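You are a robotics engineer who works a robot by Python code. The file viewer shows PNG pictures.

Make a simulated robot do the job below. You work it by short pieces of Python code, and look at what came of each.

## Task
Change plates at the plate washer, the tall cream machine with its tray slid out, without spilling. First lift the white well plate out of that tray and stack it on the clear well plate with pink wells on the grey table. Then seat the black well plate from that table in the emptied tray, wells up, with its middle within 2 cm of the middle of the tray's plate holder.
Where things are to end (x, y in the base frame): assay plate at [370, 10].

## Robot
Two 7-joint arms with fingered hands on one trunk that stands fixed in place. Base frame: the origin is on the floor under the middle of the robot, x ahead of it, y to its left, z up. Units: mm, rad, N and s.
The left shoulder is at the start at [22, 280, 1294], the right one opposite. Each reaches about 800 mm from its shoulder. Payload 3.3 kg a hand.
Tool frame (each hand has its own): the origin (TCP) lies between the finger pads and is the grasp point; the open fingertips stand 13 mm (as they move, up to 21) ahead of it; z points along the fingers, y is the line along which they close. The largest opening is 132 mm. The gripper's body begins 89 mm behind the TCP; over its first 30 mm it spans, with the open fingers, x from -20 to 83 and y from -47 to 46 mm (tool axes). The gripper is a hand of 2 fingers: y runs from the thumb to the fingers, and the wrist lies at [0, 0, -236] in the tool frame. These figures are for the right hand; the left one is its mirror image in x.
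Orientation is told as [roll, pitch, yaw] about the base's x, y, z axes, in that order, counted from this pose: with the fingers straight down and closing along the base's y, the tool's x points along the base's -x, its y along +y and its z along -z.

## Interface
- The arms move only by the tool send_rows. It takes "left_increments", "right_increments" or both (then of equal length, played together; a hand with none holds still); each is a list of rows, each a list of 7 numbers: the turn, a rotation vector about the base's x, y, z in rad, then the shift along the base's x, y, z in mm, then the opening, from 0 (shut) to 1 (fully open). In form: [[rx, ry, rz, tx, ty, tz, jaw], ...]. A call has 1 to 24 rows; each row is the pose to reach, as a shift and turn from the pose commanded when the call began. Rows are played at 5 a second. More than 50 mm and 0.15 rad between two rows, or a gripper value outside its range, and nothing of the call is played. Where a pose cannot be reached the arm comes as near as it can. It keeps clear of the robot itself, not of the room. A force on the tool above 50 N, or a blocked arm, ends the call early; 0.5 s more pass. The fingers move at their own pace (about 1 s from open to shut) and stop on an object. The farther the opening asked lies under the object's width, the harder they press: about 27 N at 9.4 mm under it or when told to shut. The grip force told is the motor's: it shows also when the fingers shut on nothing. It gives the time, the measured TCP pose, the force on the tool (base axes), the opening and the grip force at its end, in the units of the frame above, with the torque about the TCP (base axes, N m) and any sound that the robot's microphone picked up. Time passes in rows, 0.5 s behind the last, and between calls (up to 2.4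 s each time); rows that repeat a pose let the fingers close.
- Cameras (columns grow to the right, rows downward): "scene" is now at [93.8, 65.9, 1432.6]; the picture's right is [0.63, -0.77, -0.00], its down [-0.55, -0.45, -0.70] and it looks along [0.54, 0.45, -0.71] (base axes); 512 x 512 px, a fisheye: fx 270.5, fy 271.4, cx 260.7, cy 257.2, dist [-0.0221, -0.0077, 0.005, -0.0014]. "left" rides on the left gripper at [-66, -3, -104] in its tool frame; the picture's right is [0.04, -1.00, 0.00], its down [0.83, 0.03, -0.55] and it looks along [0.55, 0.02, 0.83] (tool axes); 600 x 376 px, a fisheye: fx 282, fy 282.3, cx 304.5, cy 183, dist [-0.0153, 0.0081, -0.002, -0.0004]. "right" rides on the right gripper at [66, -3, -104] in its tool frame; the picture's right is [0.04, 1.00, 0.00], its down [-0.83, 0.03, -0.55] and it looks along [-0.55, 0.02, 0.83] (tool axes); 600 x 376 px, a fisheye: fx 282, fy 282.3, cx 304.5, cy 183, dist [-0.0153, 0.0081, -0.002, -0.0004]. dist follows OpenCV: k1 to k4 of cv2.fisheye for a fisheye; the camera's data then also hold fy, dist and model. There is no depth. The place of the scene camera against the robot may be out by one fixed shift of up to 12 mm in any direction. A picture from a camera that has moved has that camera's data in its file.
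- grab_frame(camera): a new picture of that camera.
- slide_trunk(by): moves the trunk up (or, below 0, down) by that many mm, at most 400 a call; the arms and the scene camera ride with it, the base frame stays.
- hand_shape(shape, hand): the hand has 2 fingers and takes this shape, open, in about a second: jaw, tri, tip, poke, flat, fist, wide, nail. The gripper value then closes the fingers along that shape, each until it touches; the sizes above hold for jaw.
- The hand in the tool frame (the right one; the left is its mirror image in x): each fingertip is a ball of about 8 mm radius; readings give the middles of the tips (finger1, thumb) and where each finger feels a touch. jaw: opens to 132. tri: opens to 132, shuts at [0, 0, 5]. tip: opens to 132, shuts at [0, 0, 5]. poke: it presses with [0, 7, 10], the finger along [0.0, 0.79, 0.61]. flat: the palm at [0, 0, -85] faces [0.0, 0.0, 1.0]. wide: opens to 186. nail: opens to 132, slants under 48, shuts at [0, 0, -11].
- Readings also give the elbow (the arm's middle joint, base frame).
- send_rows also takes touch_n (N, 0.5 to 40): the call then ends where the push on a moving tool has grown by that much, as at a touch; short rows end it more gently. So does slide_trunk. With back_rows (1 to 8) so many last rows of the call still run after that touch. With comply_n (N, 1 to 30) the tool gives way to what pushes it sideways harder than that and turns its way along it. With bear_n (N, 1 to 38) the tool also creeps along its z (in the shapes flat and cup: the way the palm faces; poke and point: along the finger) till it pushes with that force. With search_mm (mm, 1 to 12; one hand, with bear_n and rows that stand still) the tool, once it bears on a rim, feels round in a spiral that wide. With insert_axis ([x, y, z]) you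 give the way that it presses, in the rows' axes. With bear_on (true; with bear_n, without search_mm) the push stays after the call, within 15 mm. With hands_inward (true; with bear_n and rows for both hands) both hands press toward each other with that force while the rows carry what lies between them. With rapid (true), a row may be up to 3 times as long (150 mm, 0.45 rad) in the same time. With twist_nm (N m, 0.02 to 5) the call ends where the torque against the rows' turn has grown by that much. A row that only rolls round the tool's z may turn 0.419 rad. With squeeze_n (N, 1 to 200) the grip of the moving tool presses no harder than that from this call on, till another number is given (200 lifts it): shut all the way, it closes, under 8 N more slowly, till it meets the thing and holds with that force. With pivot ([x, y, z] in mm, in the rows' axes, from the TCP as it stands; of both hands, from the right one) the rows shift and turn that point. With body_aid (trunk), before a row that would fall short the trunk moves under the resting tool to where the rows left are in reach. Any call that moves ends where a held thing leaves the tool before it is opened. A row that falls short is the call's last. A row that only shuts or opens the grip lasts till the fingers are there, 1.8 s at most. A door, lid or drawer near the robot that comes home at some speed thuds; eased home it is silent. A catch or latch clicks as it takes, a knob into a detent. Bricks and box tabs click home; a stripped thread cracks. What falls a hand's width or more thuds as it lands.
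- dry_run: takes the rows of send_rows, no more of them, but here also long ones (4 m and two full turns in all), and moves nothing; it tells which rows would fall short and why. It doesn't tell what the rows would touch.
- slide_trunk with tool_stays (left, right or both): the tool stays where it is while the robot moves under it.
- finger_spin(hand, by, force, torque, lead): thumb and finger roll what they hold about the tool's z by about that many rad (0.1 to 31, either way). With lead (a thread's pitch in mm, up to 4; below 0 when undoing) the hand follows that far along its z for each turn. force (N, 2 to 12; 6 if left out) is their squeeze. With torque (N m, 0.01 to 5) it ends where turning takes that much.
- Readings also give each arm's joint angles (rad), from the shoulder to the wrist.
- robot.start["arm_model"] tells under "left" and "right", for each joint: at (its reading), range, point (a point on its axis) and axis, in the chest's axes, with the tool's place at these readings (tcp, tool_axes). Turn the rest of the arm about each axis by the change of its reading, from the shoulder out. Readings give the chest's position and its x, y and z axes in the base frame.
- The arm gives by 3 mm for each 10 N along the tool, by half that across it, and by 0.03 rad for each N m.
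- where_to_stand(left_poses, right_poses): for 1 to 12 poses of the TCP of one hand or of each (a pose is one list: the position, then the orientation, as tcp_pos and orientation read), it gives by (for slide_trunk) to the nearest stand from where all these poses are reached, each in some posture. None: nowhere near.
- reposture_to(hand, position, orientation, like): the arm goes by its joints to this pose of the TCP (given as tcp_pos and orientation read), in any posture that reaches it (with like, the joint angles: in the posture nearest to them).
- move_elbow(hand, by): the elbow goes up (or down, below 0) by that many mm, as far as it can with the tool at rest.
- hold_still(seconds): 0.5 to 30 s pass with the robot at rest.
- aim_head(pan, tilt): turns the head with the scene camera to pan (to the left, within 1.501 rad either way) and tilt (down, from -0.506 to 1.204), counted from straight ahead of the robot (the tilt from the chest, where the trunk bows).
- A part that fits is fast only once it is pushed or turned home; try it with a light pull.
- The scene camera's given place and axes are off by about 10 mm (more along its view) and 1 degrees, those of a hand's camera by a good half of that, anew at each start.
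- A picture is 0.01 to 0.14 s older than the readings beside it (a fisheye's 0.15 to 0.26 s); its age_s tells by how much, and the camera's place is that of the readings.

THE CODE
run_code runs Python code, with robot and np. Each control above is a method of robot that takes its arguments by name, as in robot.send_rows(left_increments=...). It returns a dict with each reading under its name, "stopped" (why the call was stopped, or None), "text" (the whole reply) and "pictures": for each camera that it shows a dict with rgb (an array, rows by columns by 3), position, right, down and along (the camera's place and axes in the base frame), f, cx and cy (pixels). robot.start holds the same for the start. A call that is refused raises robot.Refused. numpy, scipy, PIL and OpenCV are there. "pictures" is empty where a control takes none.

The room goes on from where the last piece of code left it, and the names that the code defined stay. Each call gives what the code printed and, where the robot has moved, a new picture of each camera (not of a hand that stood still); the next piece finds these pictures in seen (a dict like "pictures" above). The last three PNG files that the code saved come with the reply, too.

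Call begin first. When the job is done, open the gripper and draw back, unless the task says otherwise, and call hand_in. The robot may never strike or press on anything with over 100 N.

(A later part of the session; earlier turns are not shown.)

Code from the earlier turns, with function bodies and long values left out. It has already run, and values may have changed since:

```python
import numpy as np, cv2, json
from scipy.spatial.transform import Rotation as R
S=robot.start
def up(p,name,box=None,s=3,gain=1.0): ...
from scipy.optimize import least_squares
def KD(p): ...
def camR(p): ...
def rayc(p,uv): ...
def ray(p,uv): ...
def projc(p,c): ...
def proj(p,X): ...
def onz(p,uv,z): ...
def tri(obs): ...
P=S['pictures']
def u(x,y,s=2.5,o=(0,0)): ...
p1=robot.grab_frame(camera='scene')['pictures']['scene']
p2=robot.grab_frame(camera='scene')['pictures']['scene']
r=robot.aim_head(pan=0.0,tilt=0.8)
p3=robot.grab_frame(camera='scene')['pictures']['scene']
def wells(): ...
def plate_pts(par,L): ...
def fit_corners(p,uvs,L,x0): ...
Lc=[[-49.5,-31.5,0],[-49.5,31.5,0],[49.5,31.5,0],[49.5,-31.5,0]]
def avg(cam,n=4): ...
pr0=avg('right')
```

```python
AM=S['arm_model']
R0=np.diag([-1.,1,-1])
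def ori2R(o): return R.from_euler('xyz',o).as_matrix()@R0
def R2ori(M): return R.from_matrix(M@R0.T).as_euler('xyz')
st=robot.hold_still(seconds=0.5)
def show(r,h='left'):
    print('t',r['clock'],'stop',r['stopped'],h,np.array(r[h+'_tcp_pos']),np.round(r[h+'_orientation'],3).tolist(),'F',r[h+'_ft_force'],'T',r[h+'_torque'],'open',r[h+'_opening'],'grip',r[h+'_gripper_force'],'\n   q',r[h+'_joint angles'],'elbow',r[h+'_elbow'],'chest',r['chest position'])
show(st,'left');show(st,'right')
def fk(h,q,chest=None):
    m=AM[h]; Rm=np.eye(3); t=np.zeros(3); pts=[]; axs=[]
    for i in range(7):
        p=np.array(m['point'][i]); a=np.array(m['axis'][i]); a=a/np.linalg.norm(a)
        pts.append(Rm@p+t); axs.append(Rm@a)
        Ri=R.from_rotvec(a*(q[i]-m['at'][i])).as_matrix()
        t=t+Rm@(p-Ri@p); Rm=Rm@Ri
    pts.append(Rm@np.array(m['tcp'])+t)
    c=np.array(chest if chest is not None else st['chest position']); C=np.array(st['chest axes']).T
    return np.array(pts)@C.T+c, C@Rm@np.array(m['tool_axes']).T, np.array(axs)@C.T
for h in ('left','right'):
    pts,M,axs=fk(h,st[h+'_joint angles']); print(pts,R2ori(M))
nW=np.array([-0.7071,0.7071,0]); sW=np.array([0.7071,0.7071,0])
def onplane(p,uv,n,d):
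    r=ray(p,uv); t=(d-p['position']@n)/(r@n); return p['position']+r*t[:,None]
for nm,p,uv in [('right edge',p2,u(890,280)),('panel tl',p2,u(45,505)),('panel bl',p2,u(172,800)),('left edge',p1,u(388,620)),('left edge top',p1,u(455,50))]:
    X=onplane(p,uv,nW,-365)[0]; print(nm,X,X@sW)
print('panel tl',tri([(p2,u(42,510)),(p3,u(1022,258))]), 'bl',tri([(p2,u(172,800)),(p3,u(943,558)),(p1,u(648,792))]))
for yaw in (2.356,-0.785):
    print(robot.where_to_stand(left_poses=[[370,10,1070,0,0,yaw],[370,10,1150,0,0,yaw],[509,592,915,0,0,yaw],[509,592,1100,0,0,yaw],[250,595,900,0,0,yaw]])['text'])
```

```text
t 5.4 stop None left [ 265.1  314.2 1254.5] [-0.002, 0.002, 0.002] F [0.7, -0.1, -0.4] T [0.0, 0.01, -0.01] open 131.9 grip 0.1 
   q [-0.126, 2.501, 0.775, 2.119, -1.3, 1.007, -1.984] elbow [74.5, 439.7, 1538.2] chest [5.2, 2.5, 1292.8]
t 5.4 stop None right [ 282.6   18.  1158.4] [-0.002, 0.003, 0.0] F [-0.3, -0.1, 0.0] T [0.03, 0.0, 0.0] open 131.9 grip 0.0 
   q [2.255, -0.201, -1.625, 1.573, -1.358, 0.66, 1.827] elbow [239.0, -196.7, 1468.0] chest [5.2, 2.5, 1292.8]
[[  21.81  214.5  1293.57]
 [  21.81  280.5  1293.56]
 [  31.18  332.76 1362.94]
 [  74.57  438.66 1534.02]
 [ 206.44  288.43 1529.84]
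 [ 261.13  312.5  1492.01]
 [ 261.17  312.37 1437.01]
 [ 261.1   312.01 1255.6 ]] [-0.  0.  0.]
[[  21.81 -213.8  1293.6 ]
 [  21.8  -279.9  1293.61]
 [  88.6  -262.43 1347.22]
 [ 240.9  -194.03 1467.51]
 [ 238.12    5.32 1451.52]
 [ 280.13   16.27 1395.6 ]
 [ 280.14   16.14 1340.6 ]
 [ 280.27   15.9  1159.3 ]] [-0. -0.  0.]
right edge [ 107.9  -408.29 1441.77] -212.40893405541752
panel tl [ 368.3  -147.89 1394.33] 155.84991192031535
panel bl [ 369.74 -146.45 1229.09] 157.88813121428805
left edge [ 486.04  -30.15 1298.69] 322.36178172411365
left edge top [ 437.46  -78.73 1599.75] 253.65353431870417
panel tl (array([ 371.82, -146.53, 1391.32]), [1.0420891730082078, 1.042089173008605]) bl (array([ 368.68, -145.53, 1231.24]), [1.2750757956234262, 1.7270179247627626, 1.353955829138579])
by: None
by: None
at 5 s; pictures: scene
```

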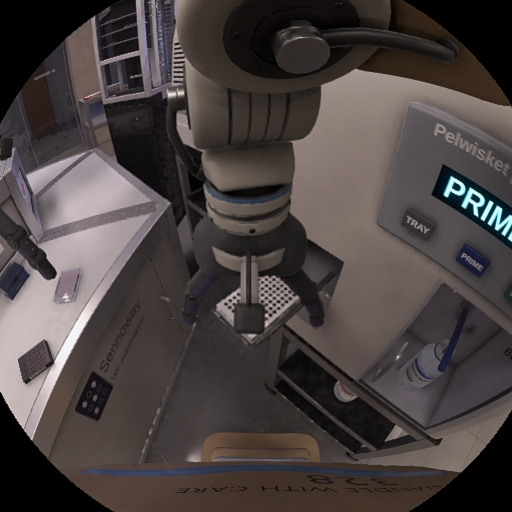

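```python
r=robot.aim_head(pan=0.95,tilt=0.75)
p4=avg('scene')
up(p4,'a.png',box=(160,170,380,350),s=7)
for nm,pose in [('tray',[370,10,1070,0,0,2.356]),('tray2',[370,10,1070,0,0,-0.785]),('clear',[509,592,915,0,0,3.4-6.283]),('clear',[509,592,915,0,0,0.3]),('black',[250,595,900,0,0,2.3]),('black',[250,595,900,0,0,-0.83])]:
    print(nm,pose,robot.where_to_stand(left_poses=[pose])['text'])
```

```text
tray [370, 10, 1070, 0, 0, 2.356] by: 100.0
tray2 [370, 10, 1070, 0, 0, -0.785] by: None
clear [509, 592, 915, 0, 0, -2.8830000000000005] by: None
clear [509, 592, 915, 0, 0, 0.3] by: None
black [250, 595, 900, 0, 0, 2.3] by: 0.0
black [250, 595, 900, 0, 0, -0.83] by: 0.0
at 7 s; pictures: scene, a.png
```

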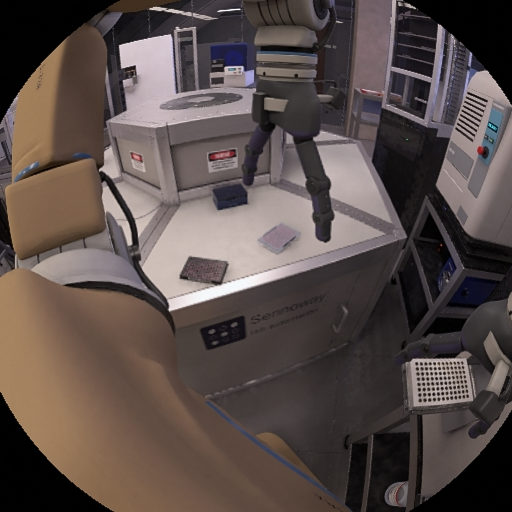

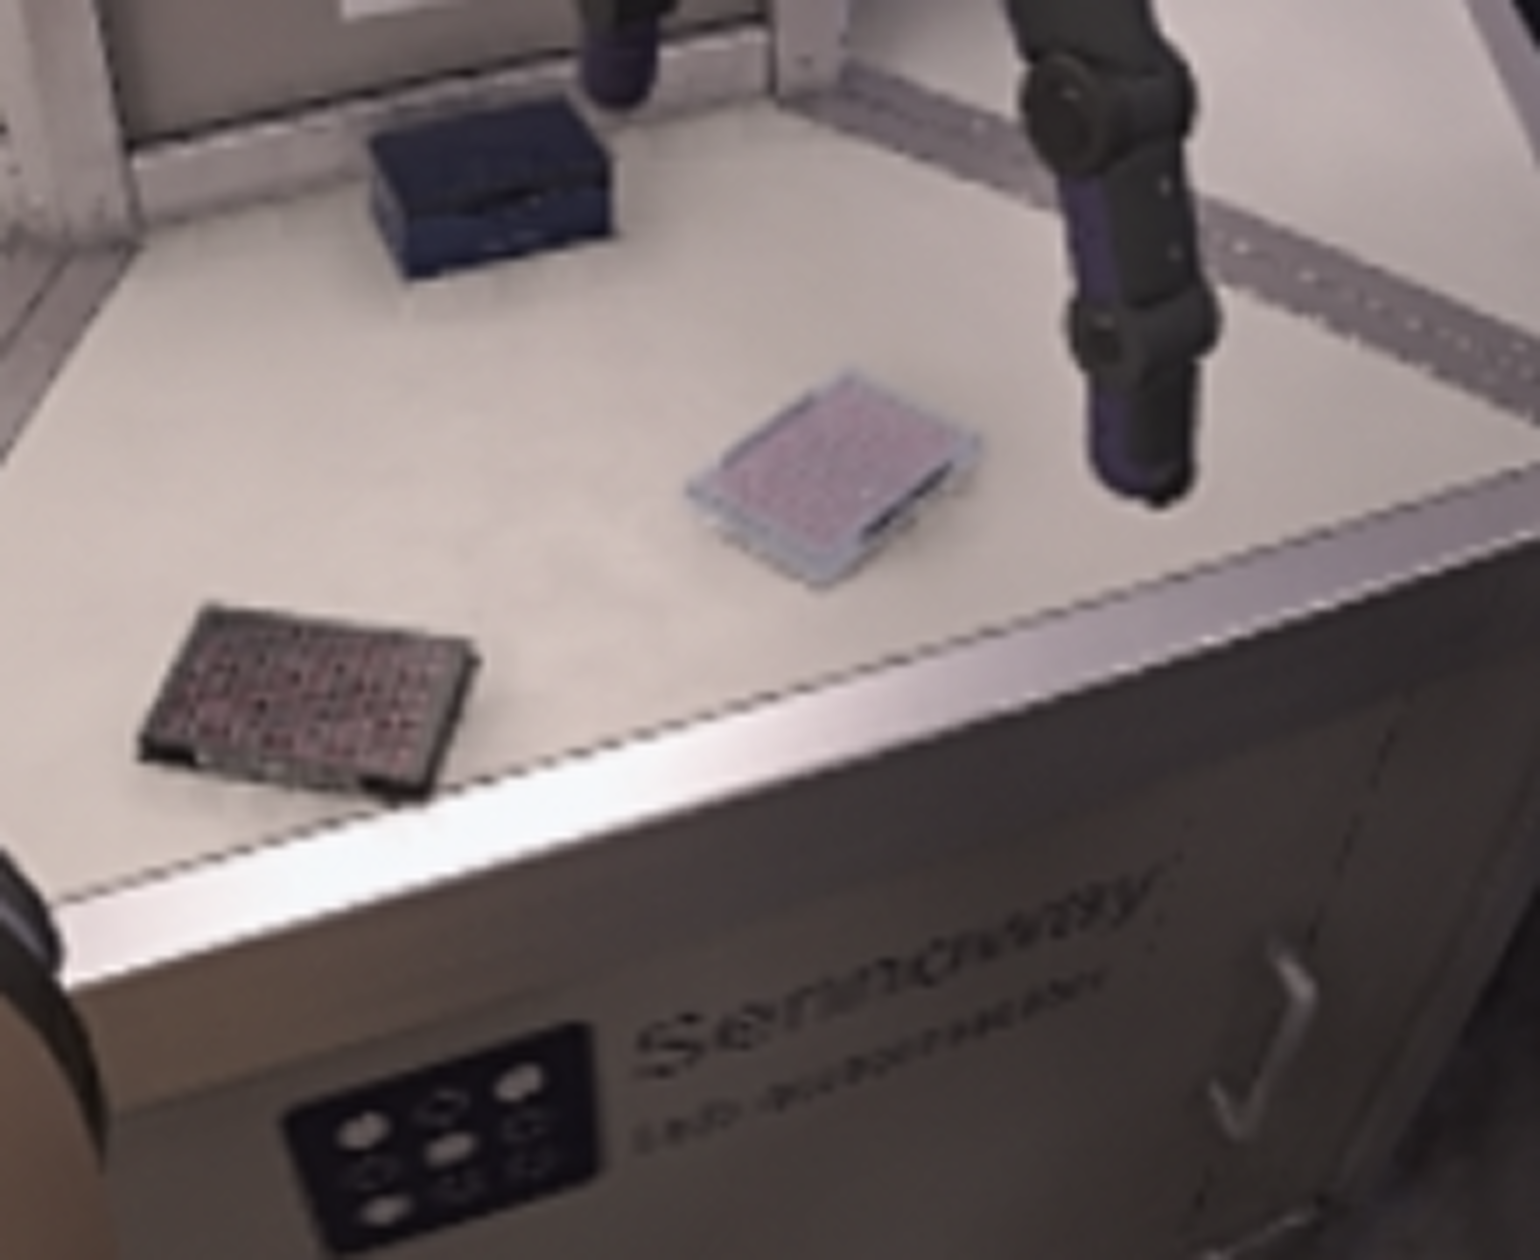

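```python
o=(160,170)
for z in (900,910):
    cs=onz(p4,[u(688,487,7,o),u(850,368,7,o),u(983,434,7,o),u(826,568,7,o)],z); print(cs,cs.mean(0),[np.linalg.norm(cs[i]-cs[i-1]) for i in range(4)],np.arctan2(*(cs[1]-cs[0]+cs[2]-cs[3])[1::-1]))
    cs=onz(p4,[u(140,738,7,o),u(205,603,7,o),u(472,640,7,o),u(423,780,7,o)],z); print(cs,cs.mean(0),[np.linalg.norm(cs[i]-cs[i-1]) for i in range(4)],np.arctan2(*(cs[2]-cs[1]+cs[3]-cs[0])[1::-1]))
def ik(h,pos,M,q0,chest=None,margin=0.03,w=0.5):
    rg=np.array(AM[h]['range']); lo=rg[:,0]+margin; hi=rg[:,1]-margin
    q0=np.clip(q0,lo+1e-4,hi-1e-4)
    def f(q):
        pts,Mm,_=fk(h,q,chest)
        return np.r_[pts[-1]-pos,R.from_matrix(Mm@M.T).as_rotvec()*300,(q-q0)*w]
    r=least_squares(f,q0,bounds=(lo,hi),max_nfev=60)
    return r.x,np.linalg.norm(r.fun[:3]),np.linalg.norm(r.fun[3:6])/300
def toolM(a,lean,flip=False):
    # a: heading of plate's long axis, pointing away from the robot; fingers lean toward it
    e=np.array([np.cos(a),np.sin(a),0]); z=np.sin(lean)*e+np.cos(lean)*np.array([0,0,-1.])
    x=np.cos(lean)*e+np.sin(lean)*np.array([0,0,1.])   # camera (-x) on the near/under side
    if flip: x=-x
    return np.stack([x,np.cross(z,x),z],1)
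rng=np.random.default_rng(0)
def sols(h,pos,M,n=6,chest=None):
    rg=np.array(AM[h]['range']); out=[]
    for i in range(n):
        q,e,er=ik(h,np.array(pos,float),M,rng.uniform(rg[:,0],rg[:,1]),chest,w=0.05)
        out.append((e+er*300,q))
    out.sort(key=lambda t:t[0]); return out
import time; t0=time.time()
for lean in (0,0.2,0.35,0.5):
  for flip in (False,True):
    for nm,pos,a in [('tray',[370,10,1065],-0.785),('clear',[509,592,915],0.3)]:
        M=toolM(a,lean,flip)
        print(lean,flip,nm,robot.where_to_stand(left_poses=[list(pos)+R2ori(M).tolist()])['text'],end=' | ')
        s=sols('left',pos,M,4); print(round(s[0][0],1),s[0][1],fk('left',s[0][1])[0][3])
print(time.time()-t0)
```

```text
[[449.18 624.41 900.  ]
 [565.49 653.26 900.  ]
 [583.7  576.71 900.  ]
 [465.77 545.85 900.  ]] [516.04 600.06 900.  ] [np.float64(80.28521824260532), np.float64(119.84393579099141), np.float64(78.69303736338598), np.float64(121.90187172731159)] 0.24957080883658295
[[181.54 625.49 900.  ]
 [237.38 682.89 900.  ]
 [320.5  595.72 900.  ]
 [265.77 540.13 900.  ]] [251.3  611.06 900.  ] [np.float64(119.91934780633245), np.float64(80.0797892684704), np.float64(120.45017329231649), np.float64(78.00613868358818)] -0.8006706927136594
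[[442.21 614.37 910.  ]
 [556.36 642.69 910.  ]
 [574.23 567.56 910.  ]
 [458.5  537.28 910.  ]] [507.83 590.47 910.  ] [np.float64(78.78819757800332), np.float64(117.6092921998858), np.float64(77.22570494937538), np.float64(119.62885528637712)] 0.24957080883658286
[[179.57 615.43 910.  ]
 [234.37 671.76 910.  ]
 [315.94 586.21 910.  ]
 [262.23 531.66 910.  ]] [248.03 601.27 910.  ] [np.float64(117.68329806166837), np.float64(78.58659909005388), np.float64(118.20422562697401), np.float64(76.55161437473879)] -0.8006706927136592
0 False tray by: 100.0 | 121.1 [ 1.65 -0.37 -2.54  0.21  1.44  1.98  2.72] [ 288.32  159.67 1290.67]
0 False clear by: None | 62.7 [ 1.47  0.56 -2.54  0.3  -0.85  0.85  0.49] [ 272.72  421.98 1241.95]
0 True tray by: None | 113.9 [ 1.47 -0.37  0.37  0.06 -1.44 -1.88  2.58] [ 298.15  184.27 1289.56]
0 True clear by: None | 36.5 [ 1.18  0.53  0.21  0.2  -0.   -1.38  1.3 ] [ 260.89  433.39 1222.13]
0.2 False tray by: None | 0.0 [ 2.25 -0.11 -2.16  1.76 -0.7   0.37  1.14] [ 255.95  225.22 1460.18]
0.2 False clear by: -200.0 | 0.0 [ 1.09  0.62  0.16  0.28 -0.56 -1.21 -1.34] [ 242.02  453.76 1209.15]
0.2 True tray by: None | 113.6 [ 0.51 -0.37 -0.55  1.7   0.01 -1.98  1.42] [ 171.32  161.07 1072.19]
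0.2 True clear by: -200.0 | 0.0 [ 1.03  0.6   0.25  0.38 -0.5  -1.28  1.74] [ 238.67  449.6  1193.5 ]
0.35 False tray by: -400.0 | 153.5 [-1.12  2.54  1.26  2.24 -0.85 -0.03  0.85] [ 255.86  424.2  1394.53]
0.35 False clear by: -200.0 | 0.0 [ 1.25  0.83 -1.2   0.49 -1.08 -0.17 -0.16] [ 230.33  476.98 1233.94]
0.35 True tray by: -400.0 | 176.2 [ 1.65 -0.37  2.54  0.06  1.44  0.72 -0.58] [ 300.    189.79 1289.71]
0.35 True clear by: -200.0 | 0.0 [ 1.07  0.79 -0.52  0.47 -1.1  -0.61  2.64] [ 221.49  478.07 1211.52]
0.5 False tray by: None | 0.0 [ 1.85  0.19 -1.69  2.05 -1.15 -0.23  1.07] [ 303.43  306.62 1368.73]
0.5 False clear by: -200.0 | 0.0 [ 0.62  0.31  0.69  1.15 -0.21 -1.35 -1.83] [ 196.64  387.36 1084.66]
0.5 True tray by: None | 204.4 [ 1.6  -0.37 -0.33  0.06 -1.44 -1.01  2.6 ] [ 289.08  166.21 1327.38]
0.5 True clear by: -200.0 | 0.0 [ 1.21  0.17  1.39  0.92  1.04 -0.72 -0.47] [ 287.49  357.21 1197.84]
7.396527528762817
at 7 s; pictures: scene
```

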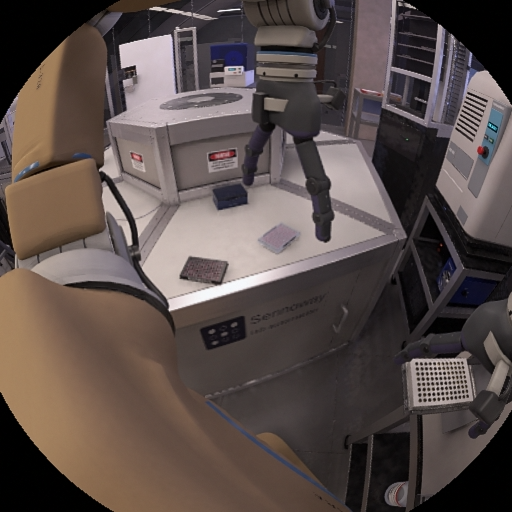

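```python
qR=np.array(st['right_joint angles']); qL=np.array(st['left_joint angles'])
def rows_to(cur_p,cur_M,pos,M,jaw,step=25,rstep=0.08,n=None,ease=False):
    dp=np.array(pos,float)-cur_p; rv=R.from_matrix(M@cur_M.T).as_rotvec()
    if n is None: n=int(max(1,np.ceil(max(np.linalg.norm(dp)/step,np.linalg.norm(rv)/rstep))))
    ts=np.arange(1,n+1)/n
    if ease: ts=0.5-0.5*np.cos(np.pi*ts)
    return [list(rv*t)+list(dp*t)+[jaw] for t in ts]
pR=np.array(st['right_tcp_pos']); MR=ori2R(st['right_orientation'])
for pos in ([230,-100,1160],[230,-100,1250],[210,-120,1250],[200,-140,1300],[180,-150,1200],[230,-100,1350]):
    q,e,er=ik('right',np.array(pos,float),MR,qR)
    pts,_,_=fk('right',q)
    print(pos,round(e,1),round(er,2),q,'elbow',pts[3],'j5',pts[4],'clear',(pts[3:]@nW+370).round())
    print('   ',robot.dry_run(right_increments=rows_to(pR,MR,pos,MR,1.0))['text'][:400])
```

```text
[230, -100, 1160] 0.0 0.0 [ 2.24  0.21 -1.47  2.21 -1.32  0.65  2.12] elbow [ 249.45 -312.71 1474.49] j5 [ 194.19 -121.71 1452.74] clear [-27. 147. 136. 137. 137.]
    every row is in reach
right fingertips at the last pose, as now bent (base frame): [[229.0, -28.0, 1156.0], [229.0, -176.0, 1156.0]]
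[230, -100, 1250] 0.0 0.0 [ 2.48  0.22 -1.46  1.98 -1.44  0.92  1.88] elbow [ 200.15 -315.2  1522.86] j5 [ 177.   -116.63 1529.13] clear [  6. 162. 136. 137. 137.]
    every row is in reach
right fingertips at the last pose, as now bent (base frame): [[229.0, -28.0, 1246.0], [229.0, -176.0, 1246.0]]
[210, -120, 1250] 0.0 0.0 [ 2.47  0.29 -1.37  2.1  -1.44  0.96  1.97] elbow [ 198.3  -337.49 1519.76] j5 [ 157.49 -141.83 1527.3 ] clear [ -9. 158. 136. 137. 137.]
    every row is in reach
right fingertips at the last pose, as now bent (base frame): [[209.0, -48.0, 1246.0], [209.0, -196.0, 1246.0]]
[200, -140, 1300] 0.0 0.0 [ 2.71  0.34 -1.52  2.   -1.44  1.15  1.77] elbow [ 140.99 -351.66 1551.01] j5 [ 137.51 -152.21 1565.54] clear [ 22. 165. 129. 129. 130.]
    every row is in reach
right fingertips at the last pose, as now bent (base frame): [[199.0, -68.0, 1296.0], [199.0, -216.0, 1296.0]]
[180, -150, 1200] 0.0 0.0 [ 2.38  0.41 -1.31  2.43 -1.25  0.89  2.28] elbow [ 210.02 -371.26 1498.16] j5 [ 138.83 -185.14 1480.9 ] clear [-41. 141. 136. 137. 137.]
    right hand would fall short: row 7, 8, 9 (row 7: the arm would meet the robot's body; short by 7.0 mm and 0.0 rad; the last pose is in reach with the trunk moved by -100.0 mm; with body_aid the robot looks for a place from which the rows are in reach)
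right fingertips at the last pose, as now bent (base frame): [[179.0, -78.0, 1196.0], [179.0, -226.0, 1196.0]]
[230, -100, 1350] 2.4 0.01 [ 2.94  0.07 -1.9   1.59 -1.44  1.35  1.37] elbow [  92.37 -272.64 1577.47] j5 [ 162.96  -86.82 1599.64] clear [112. 193. 136. 136. 137.]
    every row is in reach
right fingertips at the last pose, as now bent (base frame): [[229.0, -28.0, 1346.0], [229.0, -176.0, 1346.0]]
at 7 s; pictures: scene
```

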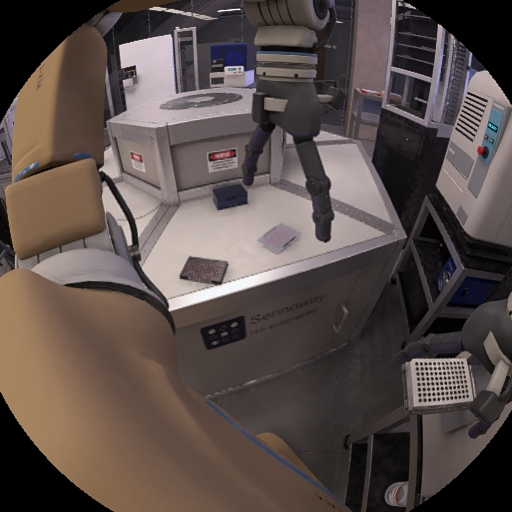

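```python
rgR=np.array(AM['right']['range'])
def segd(p,a,b):
    t=np.clip((p-a)@(b-a)/((b-a)@(b-a)),0,1); return np.linalg.norm(p-a-t*(b-a))
def armpts(h,q):
    pts,M,_=fk(h,q); out=[]
    for a,b in [(pts[3],pts[4]),(pts[4],pts[5]),(pts[5],pts[7])]:
        out+= [a+(b-a)*t for t in np.linspace(0,1,5)]
    sx=1 if h=='right' else -1
    out.append(pts[7]+M@np.array([sx*70,0,-104]))
    return np.array(out),M,pts
La,Lb=np.array([370,10,1065.]),np.array([305,75,1400.])
def cost(q):
    A,M,pts=armpts('right',q)
    cl=A@nW+370
    res=list(np.maximum(0,135-cl))
    res+=[max(0,200-segd(a,La,Lb))*0.7 for a in A]
    res+=[max(0,215-np.linalg.norm(a-[20,0,1480])) for a in A]
    res+=[max(0,185-a[0])*(a[2]<1400) for a in A]
    cam=pts[7]+M@np.array([66,-3,-104]); al=M@np.array([-0.55,0.02,0.83]); v=np.array([370,10,1060])-cam
    res+=list((al-v/np.linalg.norm(v))*40)
    res+=list((q-qR)*8)
    return np.array(res)
r=least_squares(cost,np.array([2.8,0.0,-1.8,1.6,-1.3,1.2,1.4]),bounds=(rgR[:,0]+0.12,rgR[:,1]-0.12))
qP=r.x; print(qP,r.cost)
for t in np.linspace(0,1,7):
    A,M,pts=armpts('right',qR+(qP-qR)*t)
    print(round(t,2),'tcp',pts[7].round(),R2ori(M),'elb',pts[3].round(),'clear',(A@nW+370).round()[[0,4,9,14,15]],'head',min(np.linalg.norm(a-[20,0,1480]) for a in A).round(),'left',min(segd(a,La,Lb) for a in A).round(),'cam',A[-1].round())
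```

```text
[ 2.85 -0.05 -2.03  1.63 -1.35  1.55  0.72] 814.1623531321725
0.0 tcp [ 280.   16. 1159.] [-0. -0.  0.] elb [ 241. -194. 1468.] clear [ 62. 205. 183. 183. 233.] head 220.0 left 59.0 cam [ 210.   16. 1263.]
0.17 tcp [ 276.  -13. 1178.] [-0.07  0.05  0.12] elb [ 226. -201. 1488.] clear [ 68. 201. 172. 166. 211.] head 216.0 left 74.0 cam [ 210.  -15. 1285.]
0.33 tcp [ 267.  -40. 1200.] [-0.1   0.11  0.23] elb [ 208. -209. 1508.] clear [ 75. 197. 160. 153. 193.] head 213.0 left 92.0 cam [ 208.  -43. 1311.]
0.5 tcp [ 255.  -62. 1224.] [-0.1   0.18  0.34] elb [ 189. -216. 1525.] clear [ 84. 192. 149. 146. 177.] head 210.0 left 111.0 cam [ 204.  -69. 1338.]
0.67 tcp [ 239.  -80. 1249.] [-0.07  0.25  0.43] elb [ 167. -224. 1541.] clear [ 93. 188. 140. 144. 165.] head 208.0 left 132.0 cam [ 198.  -92. 1367.]
0.83 tcp [ 220.  -94. 1276.] [-0.    0.3   0.54] elb [ 144. -232. 1555.] clear [104. 185. 131. 148. 157.] head 206.0 left 155.0 cam [ 189. -113. 1396.]
1.0 tcp [ 199. -103. 1303.] [0.1  0.32 0.65] elb [ 120. -240. 1566.] clear [116. 182. 124. 157. 151.] head 206.0 left 179.0 cam [ 178. -131. 1423.]
at 7 s; pictures: none, as the robot has not moved
```

```python
def goq(h,q):
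    pts,M,_=fk(h,q)
    r=robot.reposture_to(hand=h,position=pts[7].tolist(),orientation=R2ori(M).tolist(),like=list(map(float,q)))
    show(r,h); print('   wanted',np.round(q,3).tolist()); return r
robot.aim_head(pan=-0.3,tilt=0.5)
r=goq('right',qR+(qP-qR)*0.2)
print(r['text'][:300])
```

```text
t 9.9 stop None right [ 275.6  -17.5 1180.5] [-0.073, 0.056, 0.146] F [0.1, -0.3, -0.4] T [0.01, 0.02, -0.01] open 131.9 grip 0.1 
   q [2.428, -0.162, -1.768, 1.628, -1.234, 0.874, 1.67] elbow [211.5, -204.6, 1502.9] chest [4.9, 1.4, 1293.3]
   wanted [2.373, -0.171, -1.705, 1.585, -1.356, 0.839, 1.606]
clock: 9.9
left_tcp_pos: [265.5, 314.0, 1254.3]
left_orientation: [-0.002, 0.002, 0.002]
left_ft_force: [0.6, -0.2, 0.5]
left_torque: [0.0, 0.01, -0.04]
left_opening: 131.9
left_gripper_force: 0.0
left_shape: jaw
left_fingertips: [[0.0, 73.2, 4.8], [0.5, -75.1, 4.8]]
left_joint angles: [-0.127, 2.50
at 10 s; pictures: scene, right
```

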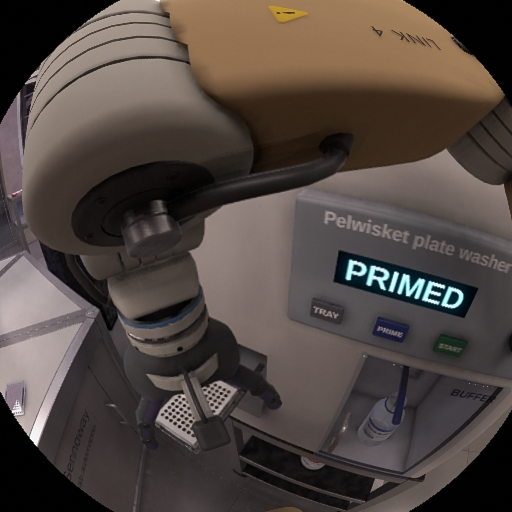

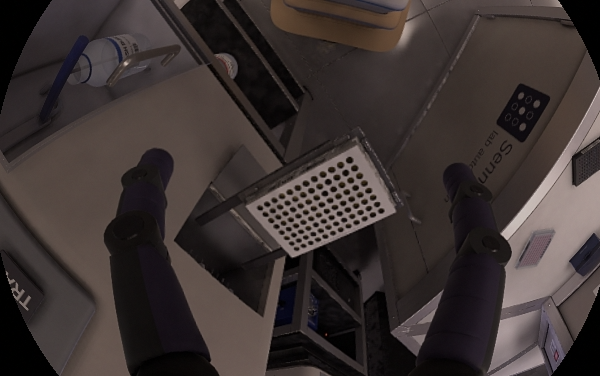

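```python
pr1=avg('right')
r=robot.send_rows(right_increments=[[0,0,0,0,0,0,0.7]]*2); show(r,'right')
for t in (0.45,0.7):
    r=goq('right',qR+(qP-qR)*t)
    c=np.array(r['right_elbow'])@nW+370; print('clear',c)
    if c<70 or r['stopped']: break
```

```text
t 12.3 stop None right [ 274.7  -19.1 1181.6] [-0.081, 0.056, 0.147] F [-0.6, -0.2, -0.2] T [0.04, 0.0, -0.03] open 90.8 grip 0.2 
   q [2.433, -0.164, -1.766, 1.628, -1.239, 0.881, 1.667] elbow [211.6, -205.4, 1506.0] chest [4.7, 1.6, 1293.4]
t 13.2 stop None right [ 259.3  -55.7 1217.8] [-0.104, 0.159, 0.306] F [0.8, 0.0, 0.3] T [-0.01, 0.0, 0.03] open 90.8 grip 0.1 
   q [2.55, -0.12, -1.827, 1.632, -1.286, 1.08, 1.374] elbow [185.1, -218.5, 1526.6] chest [4.6, 1.4, 1293.3]
   wanted [2.521, -0.133, -1.805, 1.601, -1.353, 1.062, 1.33]
clear 84.61444
t 14.2 stop None right [ 235.1  -82.6 1254.2] [-0.055, 0.255, 0.455] F [-0.3, 0.5, 0.0] T [-0.03, 0.03, 0.01] open 90.8 grip 0.1 
   q [2.679, -0.079, -1.901, 1.641, -1.311, 1.285, 1.096] elbow [162.8, -229.6, 1549.3] chest [3.2, 2.0, 1293.6]
   wanted [2.669, -0.095, -1.905, 1.616, -1.35, 1.286, 1.054]
clear 92.53396000000004
at 14 s; pictures: scene, right
```

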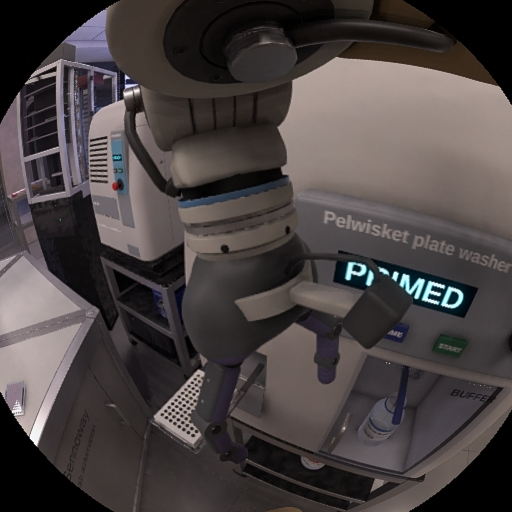

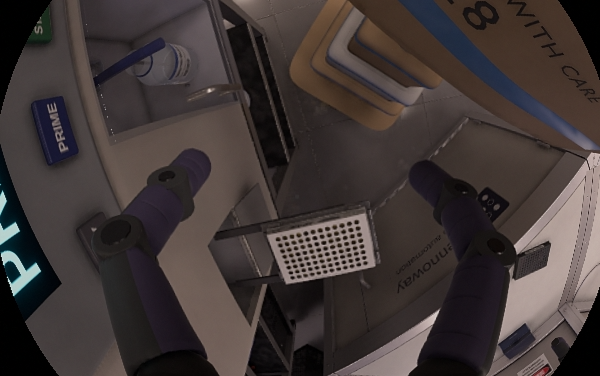

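```python
pr2=avg('right')
robot.aim_head(pan=0.4,tilt=0.7)
r=goq('right',qP)
print('clear',np.array(r['right_elbow'])@nW+370)
pr3=avg('right')
```

```text
t 16.6 stop None right [ 200.  -101.7 1303.7] [0.096, 0.321, 0.645] F [0.3, -0.8, -0.5] T [0.05, 0.04, 0.06] open 90.8 grip 0.1 
   q [2.859, -0.028, -2.025, 1.66, -1.267, 1.553, 0.805] elbow [115.2, -246.4, 1566.9] chest [2.9, 2.0, 1293.6]
   wanted [2.847, -0.05, -2.025, 1.635, -1.346, 1.554, 0.723]
clear 114.31264000000002
at 17 s; pictures: scene, right
```

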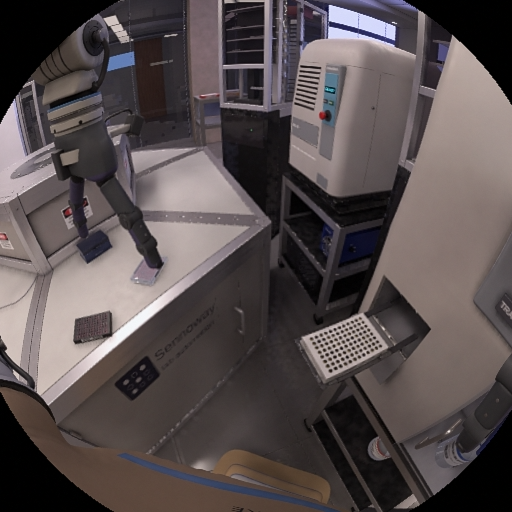

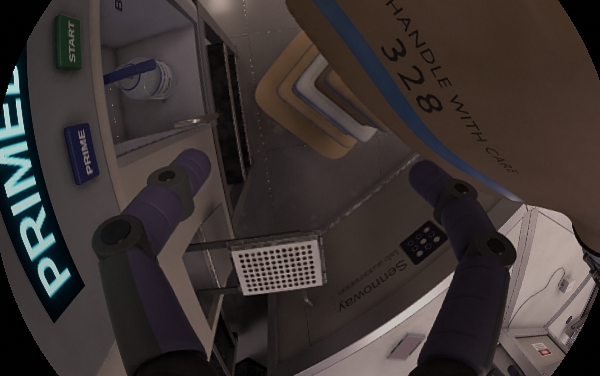

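```python
st=robot.hold_still(seconds=0.5); qL=np.array(st['left_joint angles'])
LEAN=0.42
for nm,pos,a,q0 in [('tray',[370,10,1065],-0.785,[2.0,0.1,-1.9,2,-1,0,1.1]),('tray up',[370,10,1130],-0.785,[2.0,0.1,-1.9,2,-1,0,1.1]),('clear',[514,597,912],0.25,[1.25,0.83,-1.2,0.49,-1.08,-0.17,-0.16]),('clear up',[514,597,1050],0.25,[1.25,0.83,-1.2,0.49,-1.08,-0.17,-0.16]),('black',[251,611,895],-0.8,[1.,1,-1.2,1.2,-1.08,-0.17,-0.16])]:
  for lean in ((LEAN,) if nm!='black' else (0,0.2,LEAN)):
    M=toolM(a,lean); q,e,er=ik('left',np.array(pos,float),M,np.array(q0))
    print(nm,lean,round(e,1),round(er,3),q,fk('left',q)[0][3].round(),robot.where_to_stand(left_poses=[list(pos)+R2ori(M).tolist()])['text'])
M=toolM(0.25,0.2); qA,e,er=ik('left',np.array([400,540,1080.]),M,np.array([1.6,0.9,-1.6,1.3,-1,0.2,0])); print(qA,e,er)
for t in np.linspace(0,1,11):
    pts,Mm,_=fk('left',qL+(qA-qL)*t); print(round(t,1),pts[7].round(),Mm[:,2],pts[3].round(),pts[5].round())
up(avg('scene'),'a.png',s=2.5,gain=1.2)
```

```text
tray 0.42 0.0 0.0 [ 2.02  0.12 -1.88  1.97 -0.97 -0.06  1.09] [ 287.  286. 1412.] by: 0.0
tray up 0.42 0.0 0.0 [ 2.16  0.15 -1.78  1.95 -1.03  0.12  1.1 ] [ 267.  296. 1451.] by: 0.0
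clear 0.42 0.0 0.0 [ 1.18  0.89 -1.17  0.61 -0.99 -0.15 -0.17] [ 212.  490. 1227.] by: -200.0
clear up 0.42 0.0 0.0 [ 1.51  0.96 -1.15  0.72 -1.35 -0.28 -0.1 ] [ 207.  504. 1294.] by: 0.0
black 0 0.0 0.0 [ 0.94  1.48 -1.28  1.41 -1.22  0.   -0.88] [  68.  567. 1269.] by: 0.0
black 0.2 0.0 0.0 [ 0.87  1.58 -1.34  1.38 -0.99  0.25 -0.95] [  43.  571. 1283.] by: 0.0
black 0.42 0.0 0.0 [ 0.79  1.62 -1.46  1.3  -0.69  0.56 -0.96] [  31.  572. 1288.] by: -100.0
[ 2.21  1.16 -2.14  1.47 -1.44  0.14  0.52] 0.002747267893956587 3.4553186329930797e-06
0.0 [ 259.  312. 1256.] [ 0. -0. -1.] [  72.  438. 1535.] [ 259.  312. 1493.]
0.1 [ 277.  375. 1273.] [ 0.17 -0.09 -0.98] [  23.  474. 1513.] [ 238.  397. 1505.]
0.2 [ 281.  434. 1269.] [ 0.3  -0.17 -0.94] [ -14.  506. 1477.] [ 211.  475. 1491.]
0.3 [ 283.  479. 1245.] [ 0.39 -0.24 -0.89] [ -34.  533. 1432.] [ 191.  537. 1455.]
0.4 [ 291.  503. 1204.] [ 0.43 -0.31 -0.85] [ -35.  553. 1384.] [ 189.  577. 1404.]
0.5 [ 306.  506. 1158.] [ 0.43 -0.38 -0.82] [ -19.  566. 1343.] [ 204.  595. 1352.]
0.6 [ 327.  495. 1115.] [ 0.39 -0.41 -0.82] [  12.  572. 1314.] [ 235.  593. 1309.]
0.7 [ 350.  481. 1081.] [ 0.33 -0.41 -0.85] [  50.  571. 1301.] [ 272.  577. 1283.]
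0.8 [ 370.  477. 1061.] [ 0.26 -0.33 -0.91] [  88.  564. 1307.] [ 308.  556. 1275.]
0.9 [ 388.  495. 1058.] [ 0.21 -0.18 -0.96] [ 120.  552. 1329.] [ 337.  537. 1285.]
1.0 [ 400.  540. 1080.] [ 0.19  0.05 -0.98] [ 140.  537. 1364.] [ 354.  528. 1312.]
at 17 s; pictures: scene, a.png
```

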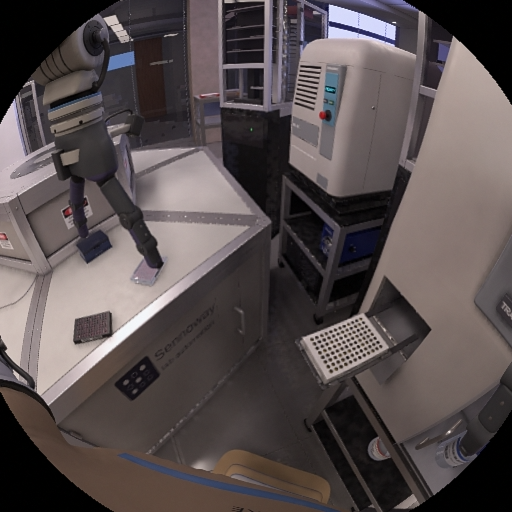

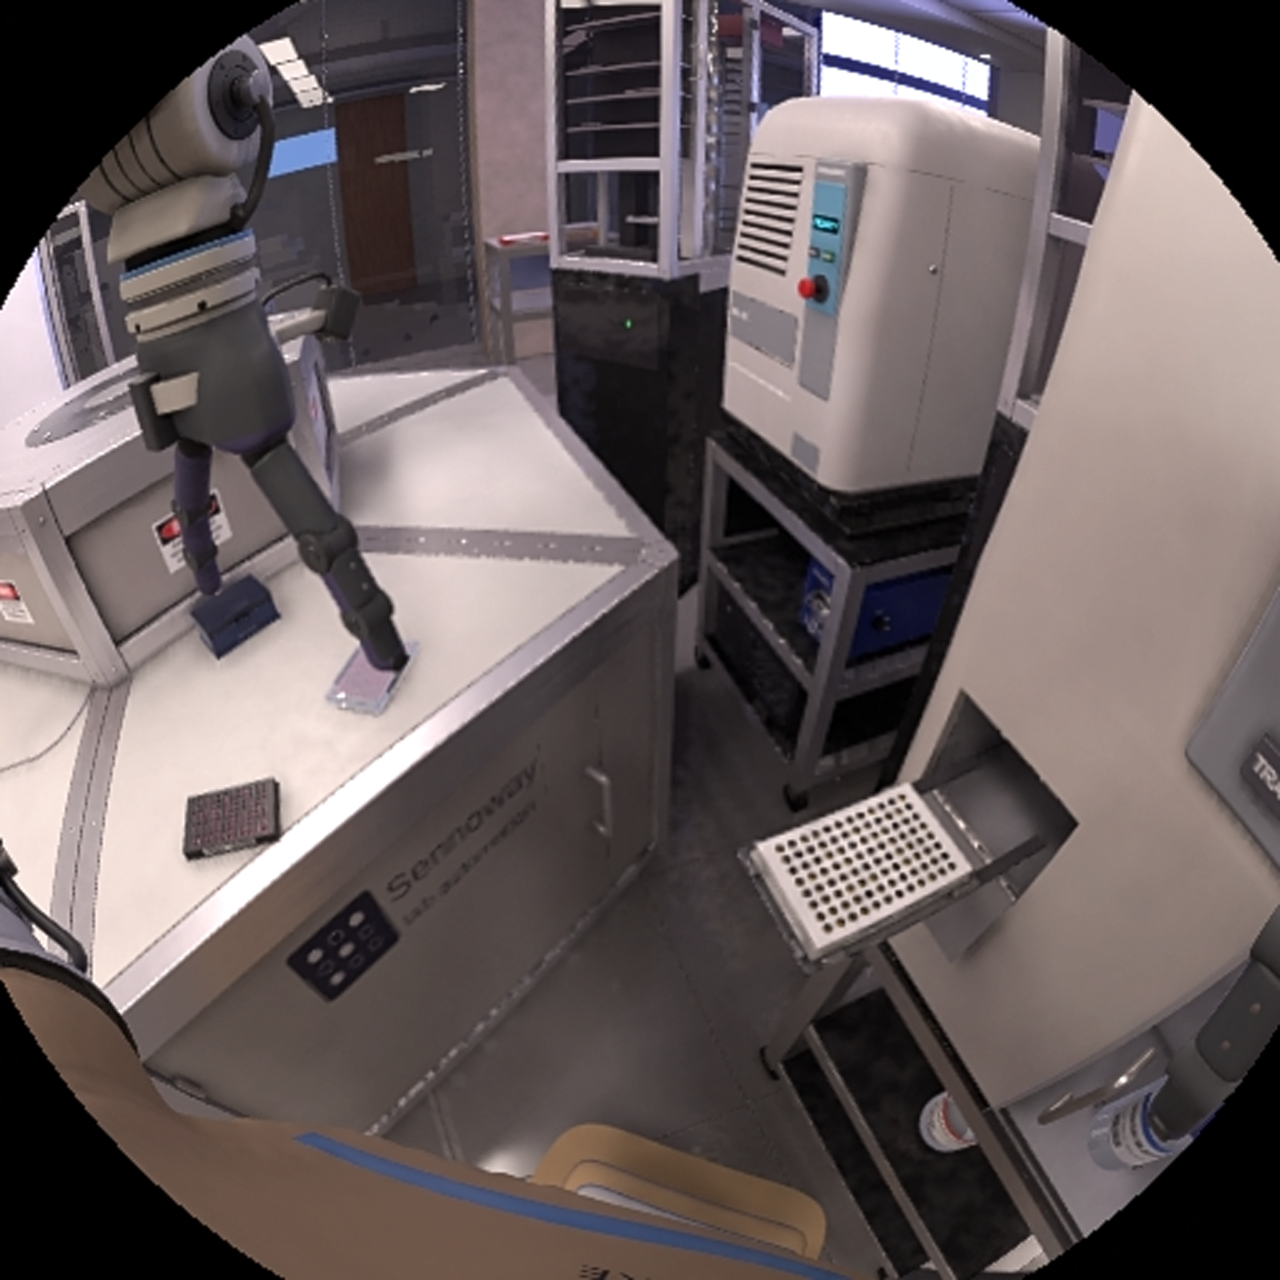

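```python
M=toolM(0.25,0.25); qA,e,er=ik('left',np.array([420,560,1060.]),M,np.array([1.8,1.0,-1.7,1.3,-1,0.2,0.3]),margin=0.15); print(qA,e,er)
r=goq('left',qA)
show(r,'right')
```

```text
[ 2.14  1.16 -2.16  1.39 -1.32  0.12  0.45] 0.0017539568627627164 2.0539255859412885e-06
t 22.0 stop None left [ 419.   560.  1059.4] [0.001, 0.25, -2.891] F [-0.5, 0.2, -0.6] T [-0.02, -0.01, 0.01] open 131.9 grip 0.2 
   q [2.065, 1.199, -2.009, 1.412, -1.384, 0.058, 0.449] elbow [141.7, 544.6, 1346.6] chest [3.3, 2.3, 1295.6]
   wanted [2.136, 1.16, -2.157, 1.385, -1.316, 0.117, 0.454]
t 22.0 stop None right [ 199.  -101.8 1303.1] [0.098, 0.32, 0.647] F [0.3, -0.1, 0.1] T [-0.04, 0.0, 0.03] open 90.8 grip 0.0 
   q [2.852, -0.01, -2.011, 1.677, -1.251, 1.539, 0.834] elbow [118.9, -251.4, 1570.4] chest [3.3, 2.3, 1295.6]
at 22 s; pictures: scene, left
```

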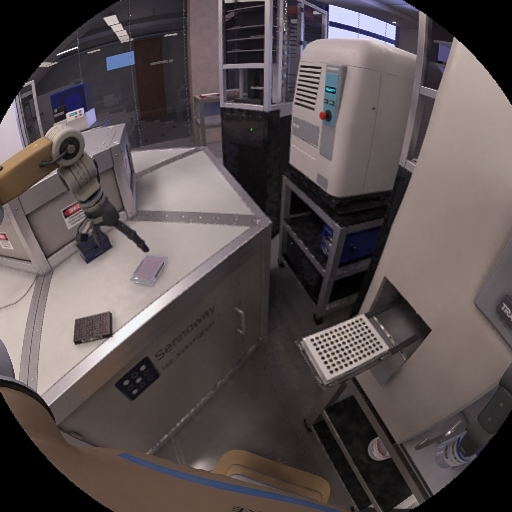

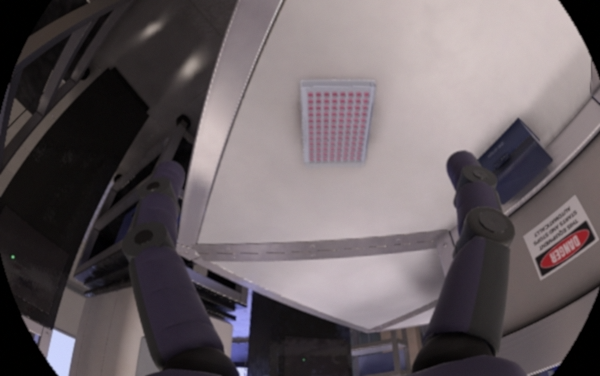

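```python
cur=r
def pose(r=None,h='left'):
    r=r or cur
    return np.array(r[h+'_tcp_pos']),ori2R(r[h+'_orientation'])
JAW=1.0
def go(pos,M=None,jaw=None,step=25,rstep=0.07,n=None,ease=False,quiet=False,**kw):
    global cur,JAW
    p,Mc=pose()
    if M is None: M=Mc
    if jaw is not None: JAW=jaw
    rows=rows_to(p,Mc,pos,M,JAW,step,rstep,n,ease)
    assert len(rows)<=24,len(rows)
    cur=robot.send_rows(left_increments=rows,**kw)
    if not quiet or cur['stopped']: show(cur)
    extra=[l for l in cur['text'].split('\n') if not any(l.startswith(k) for k in ('clock','left_','right_','trunk travel','chest','head pan'))]
    if extra: print('   >>',extra)
    c=np.array(cur['right_elbow'])@nW+370
    if c<90: print('   !! right elbow clearance',c)
    return cur
def dry(pos,M,jaw=None):
    p,Mc=pose(); rows=rows_to(p,Mc,pos,M,JAW if jaw is None else jaw,n=20); print(robot.dry_run(left_increments=rows)['text'])
V=[]
def snap(tag,n=4):
    global cur
    cur=robot.hold_still(seconds=0.5)
    p=avg('left',n); p['tcp'],p['M']=pose(); p['tag']=tag; V.append(p); return p
snap('clear')
dry([514,597,912],toolM(0.25,0.42))
dry([514,597,912],toolM(0.25,0.35))
go([480,588,970],toolM(0.25,0.3))
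p=snap('clear')
up(p,'a.png',box=(200,40,420,260),s=5)
```

```text
every row is in reach
left fingertips at the last pose, as now bent (base frame): [[535.0, 526.0, 908.0], [498.0, 670.0, 908.0]]
every row is in reach
left fingertips at the last pose, as now bent (base frame): [[535.0, 526.0, 908.0], [498.0, 670.0, 908.0]]
t 23.9 stop None left [481.9 587.4 968.9] [0.0, 0.295, -2.894] F [0.3, 0.2, 0.4] T [-0.01, -0.04, 0.04] open 131.9 grip 0.0 
   q [1.752, 1.002, -2.114, 1.019, -0.984, 0.188, 0.349] elbow [200.2, 513.7, 1311.4] chest [6.0, 3.1, 1295.1]
   >> ["left joints allow a turn about the tool's z of: [3.491, -2.967]"]
at 24 s; pictures: scene, left, a.png
```

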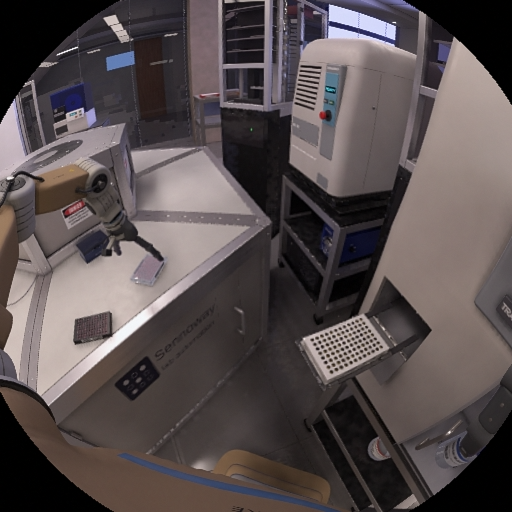

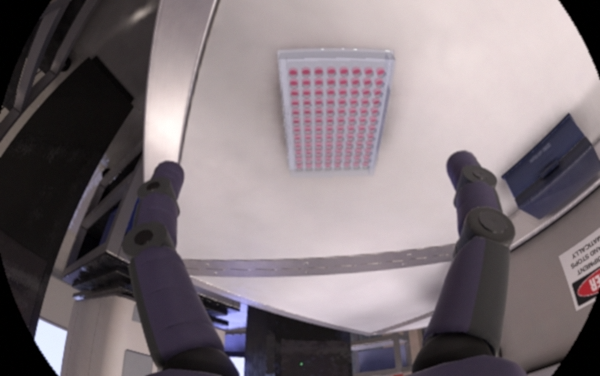

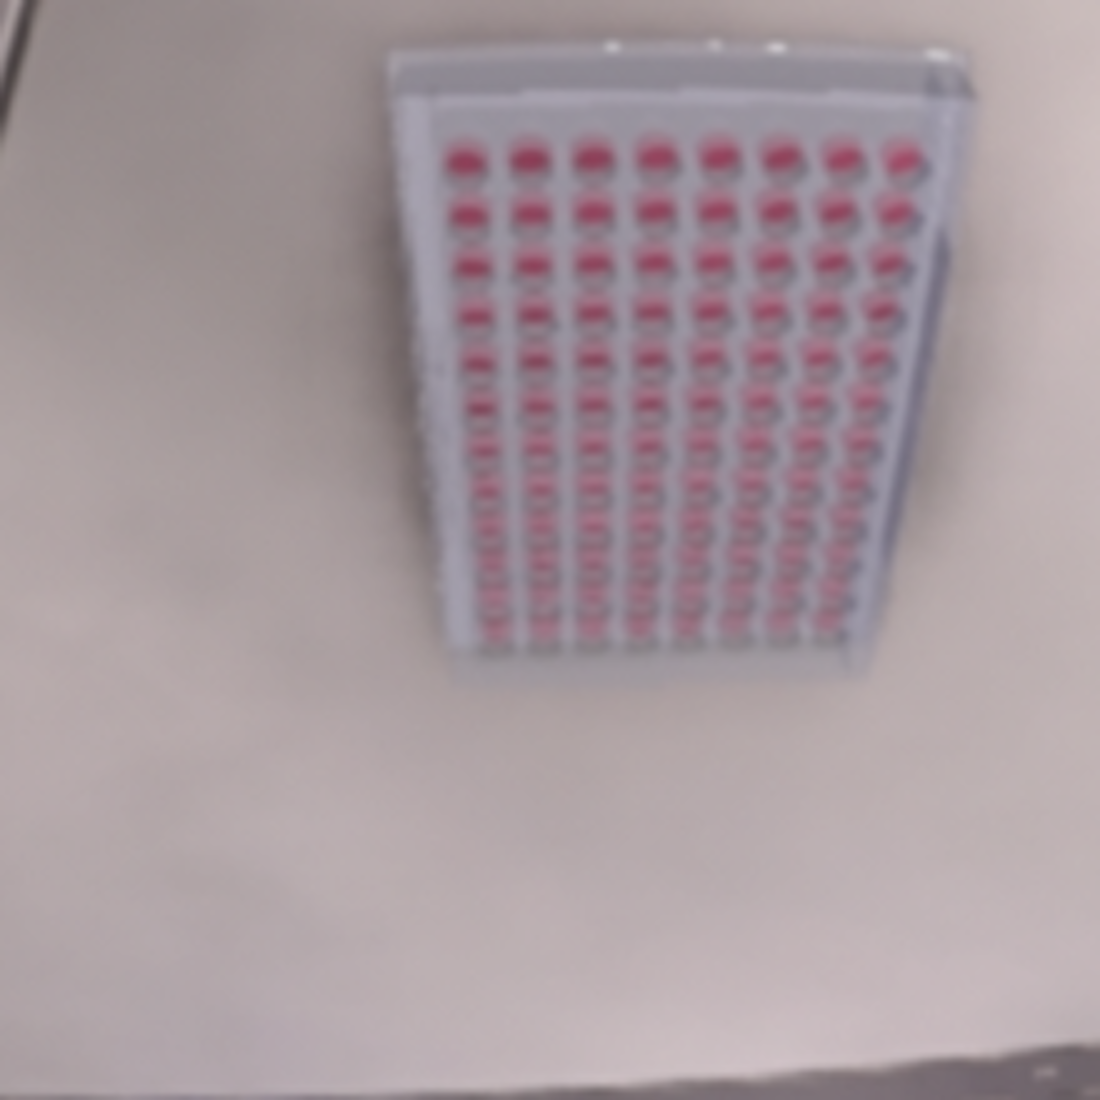

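```python
o=(200,40)
Lc=[[-49.5,-31.5,0],[-49.5,31.5,0],[49.5,31.5,0],[49.5,-31.5,0]]
print(fit_corners(p,[u(466,165,5,o),u(904,163,5,o),u(829,632,5,o),u(497,636,5,o)],Lc,[514,597,900,0.25]))
go([520,590,975],toolM(0.9,0.25),quiet=True); p=snap('clear'); show(cur); up(p,'a.png',s=2.5)
go([490,610,975],toolM(-0.5,0.25),quiet=True); p=snap('clear'); show(cur); up(p,'b.png',s=2.5)
```

```text
(array([524.36, 622.69, 870.22,   0.24]), np.float64(0.6090579533430116))
   >> ["left joints allow a turn about the tool's z of: [4.014, -1.92]"]
t 28.1 stop None left [517.9 592.1 976.5] [-0.004, 0.25, -2.234] F [-0.3, -0.1, 0.0] T [0.03, 0.02, -0.02] open 131.9 grip 0.1 
   q [1.587, 0.499, -2.557, 0.283, -0.976, 0.719, 1.037] elbow [287.1, 405.7, 1273.1] chest [6.5, 1.2, 1293.5]
   >> ['left hand out of reach, approached as far as the arm can: row 20 (row 20: joint 3 at its end (1 is at the shoulder); short by 2.0 mm and 0.07 rad)', "left joints allow a turn about the tool's z of: [2.793, -3.142]"]
t 33.8 stop None left [493.8 605.7 975.2] [0.001, 0.251, 2.774] F [0.0, -0.9, 0.0] T [-0.01, 0.02, -0.01] open 131.9 grip 0.0 
   q [1.595, 0.702, -2.543, 0.309, -0.773, 1.004, -0.241] elbow [254.7, 456.4, 1271.6] chest [5.4, 3.5, 1291.3]
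at 34 s; pictures: scene, left, a.png, b.png
```

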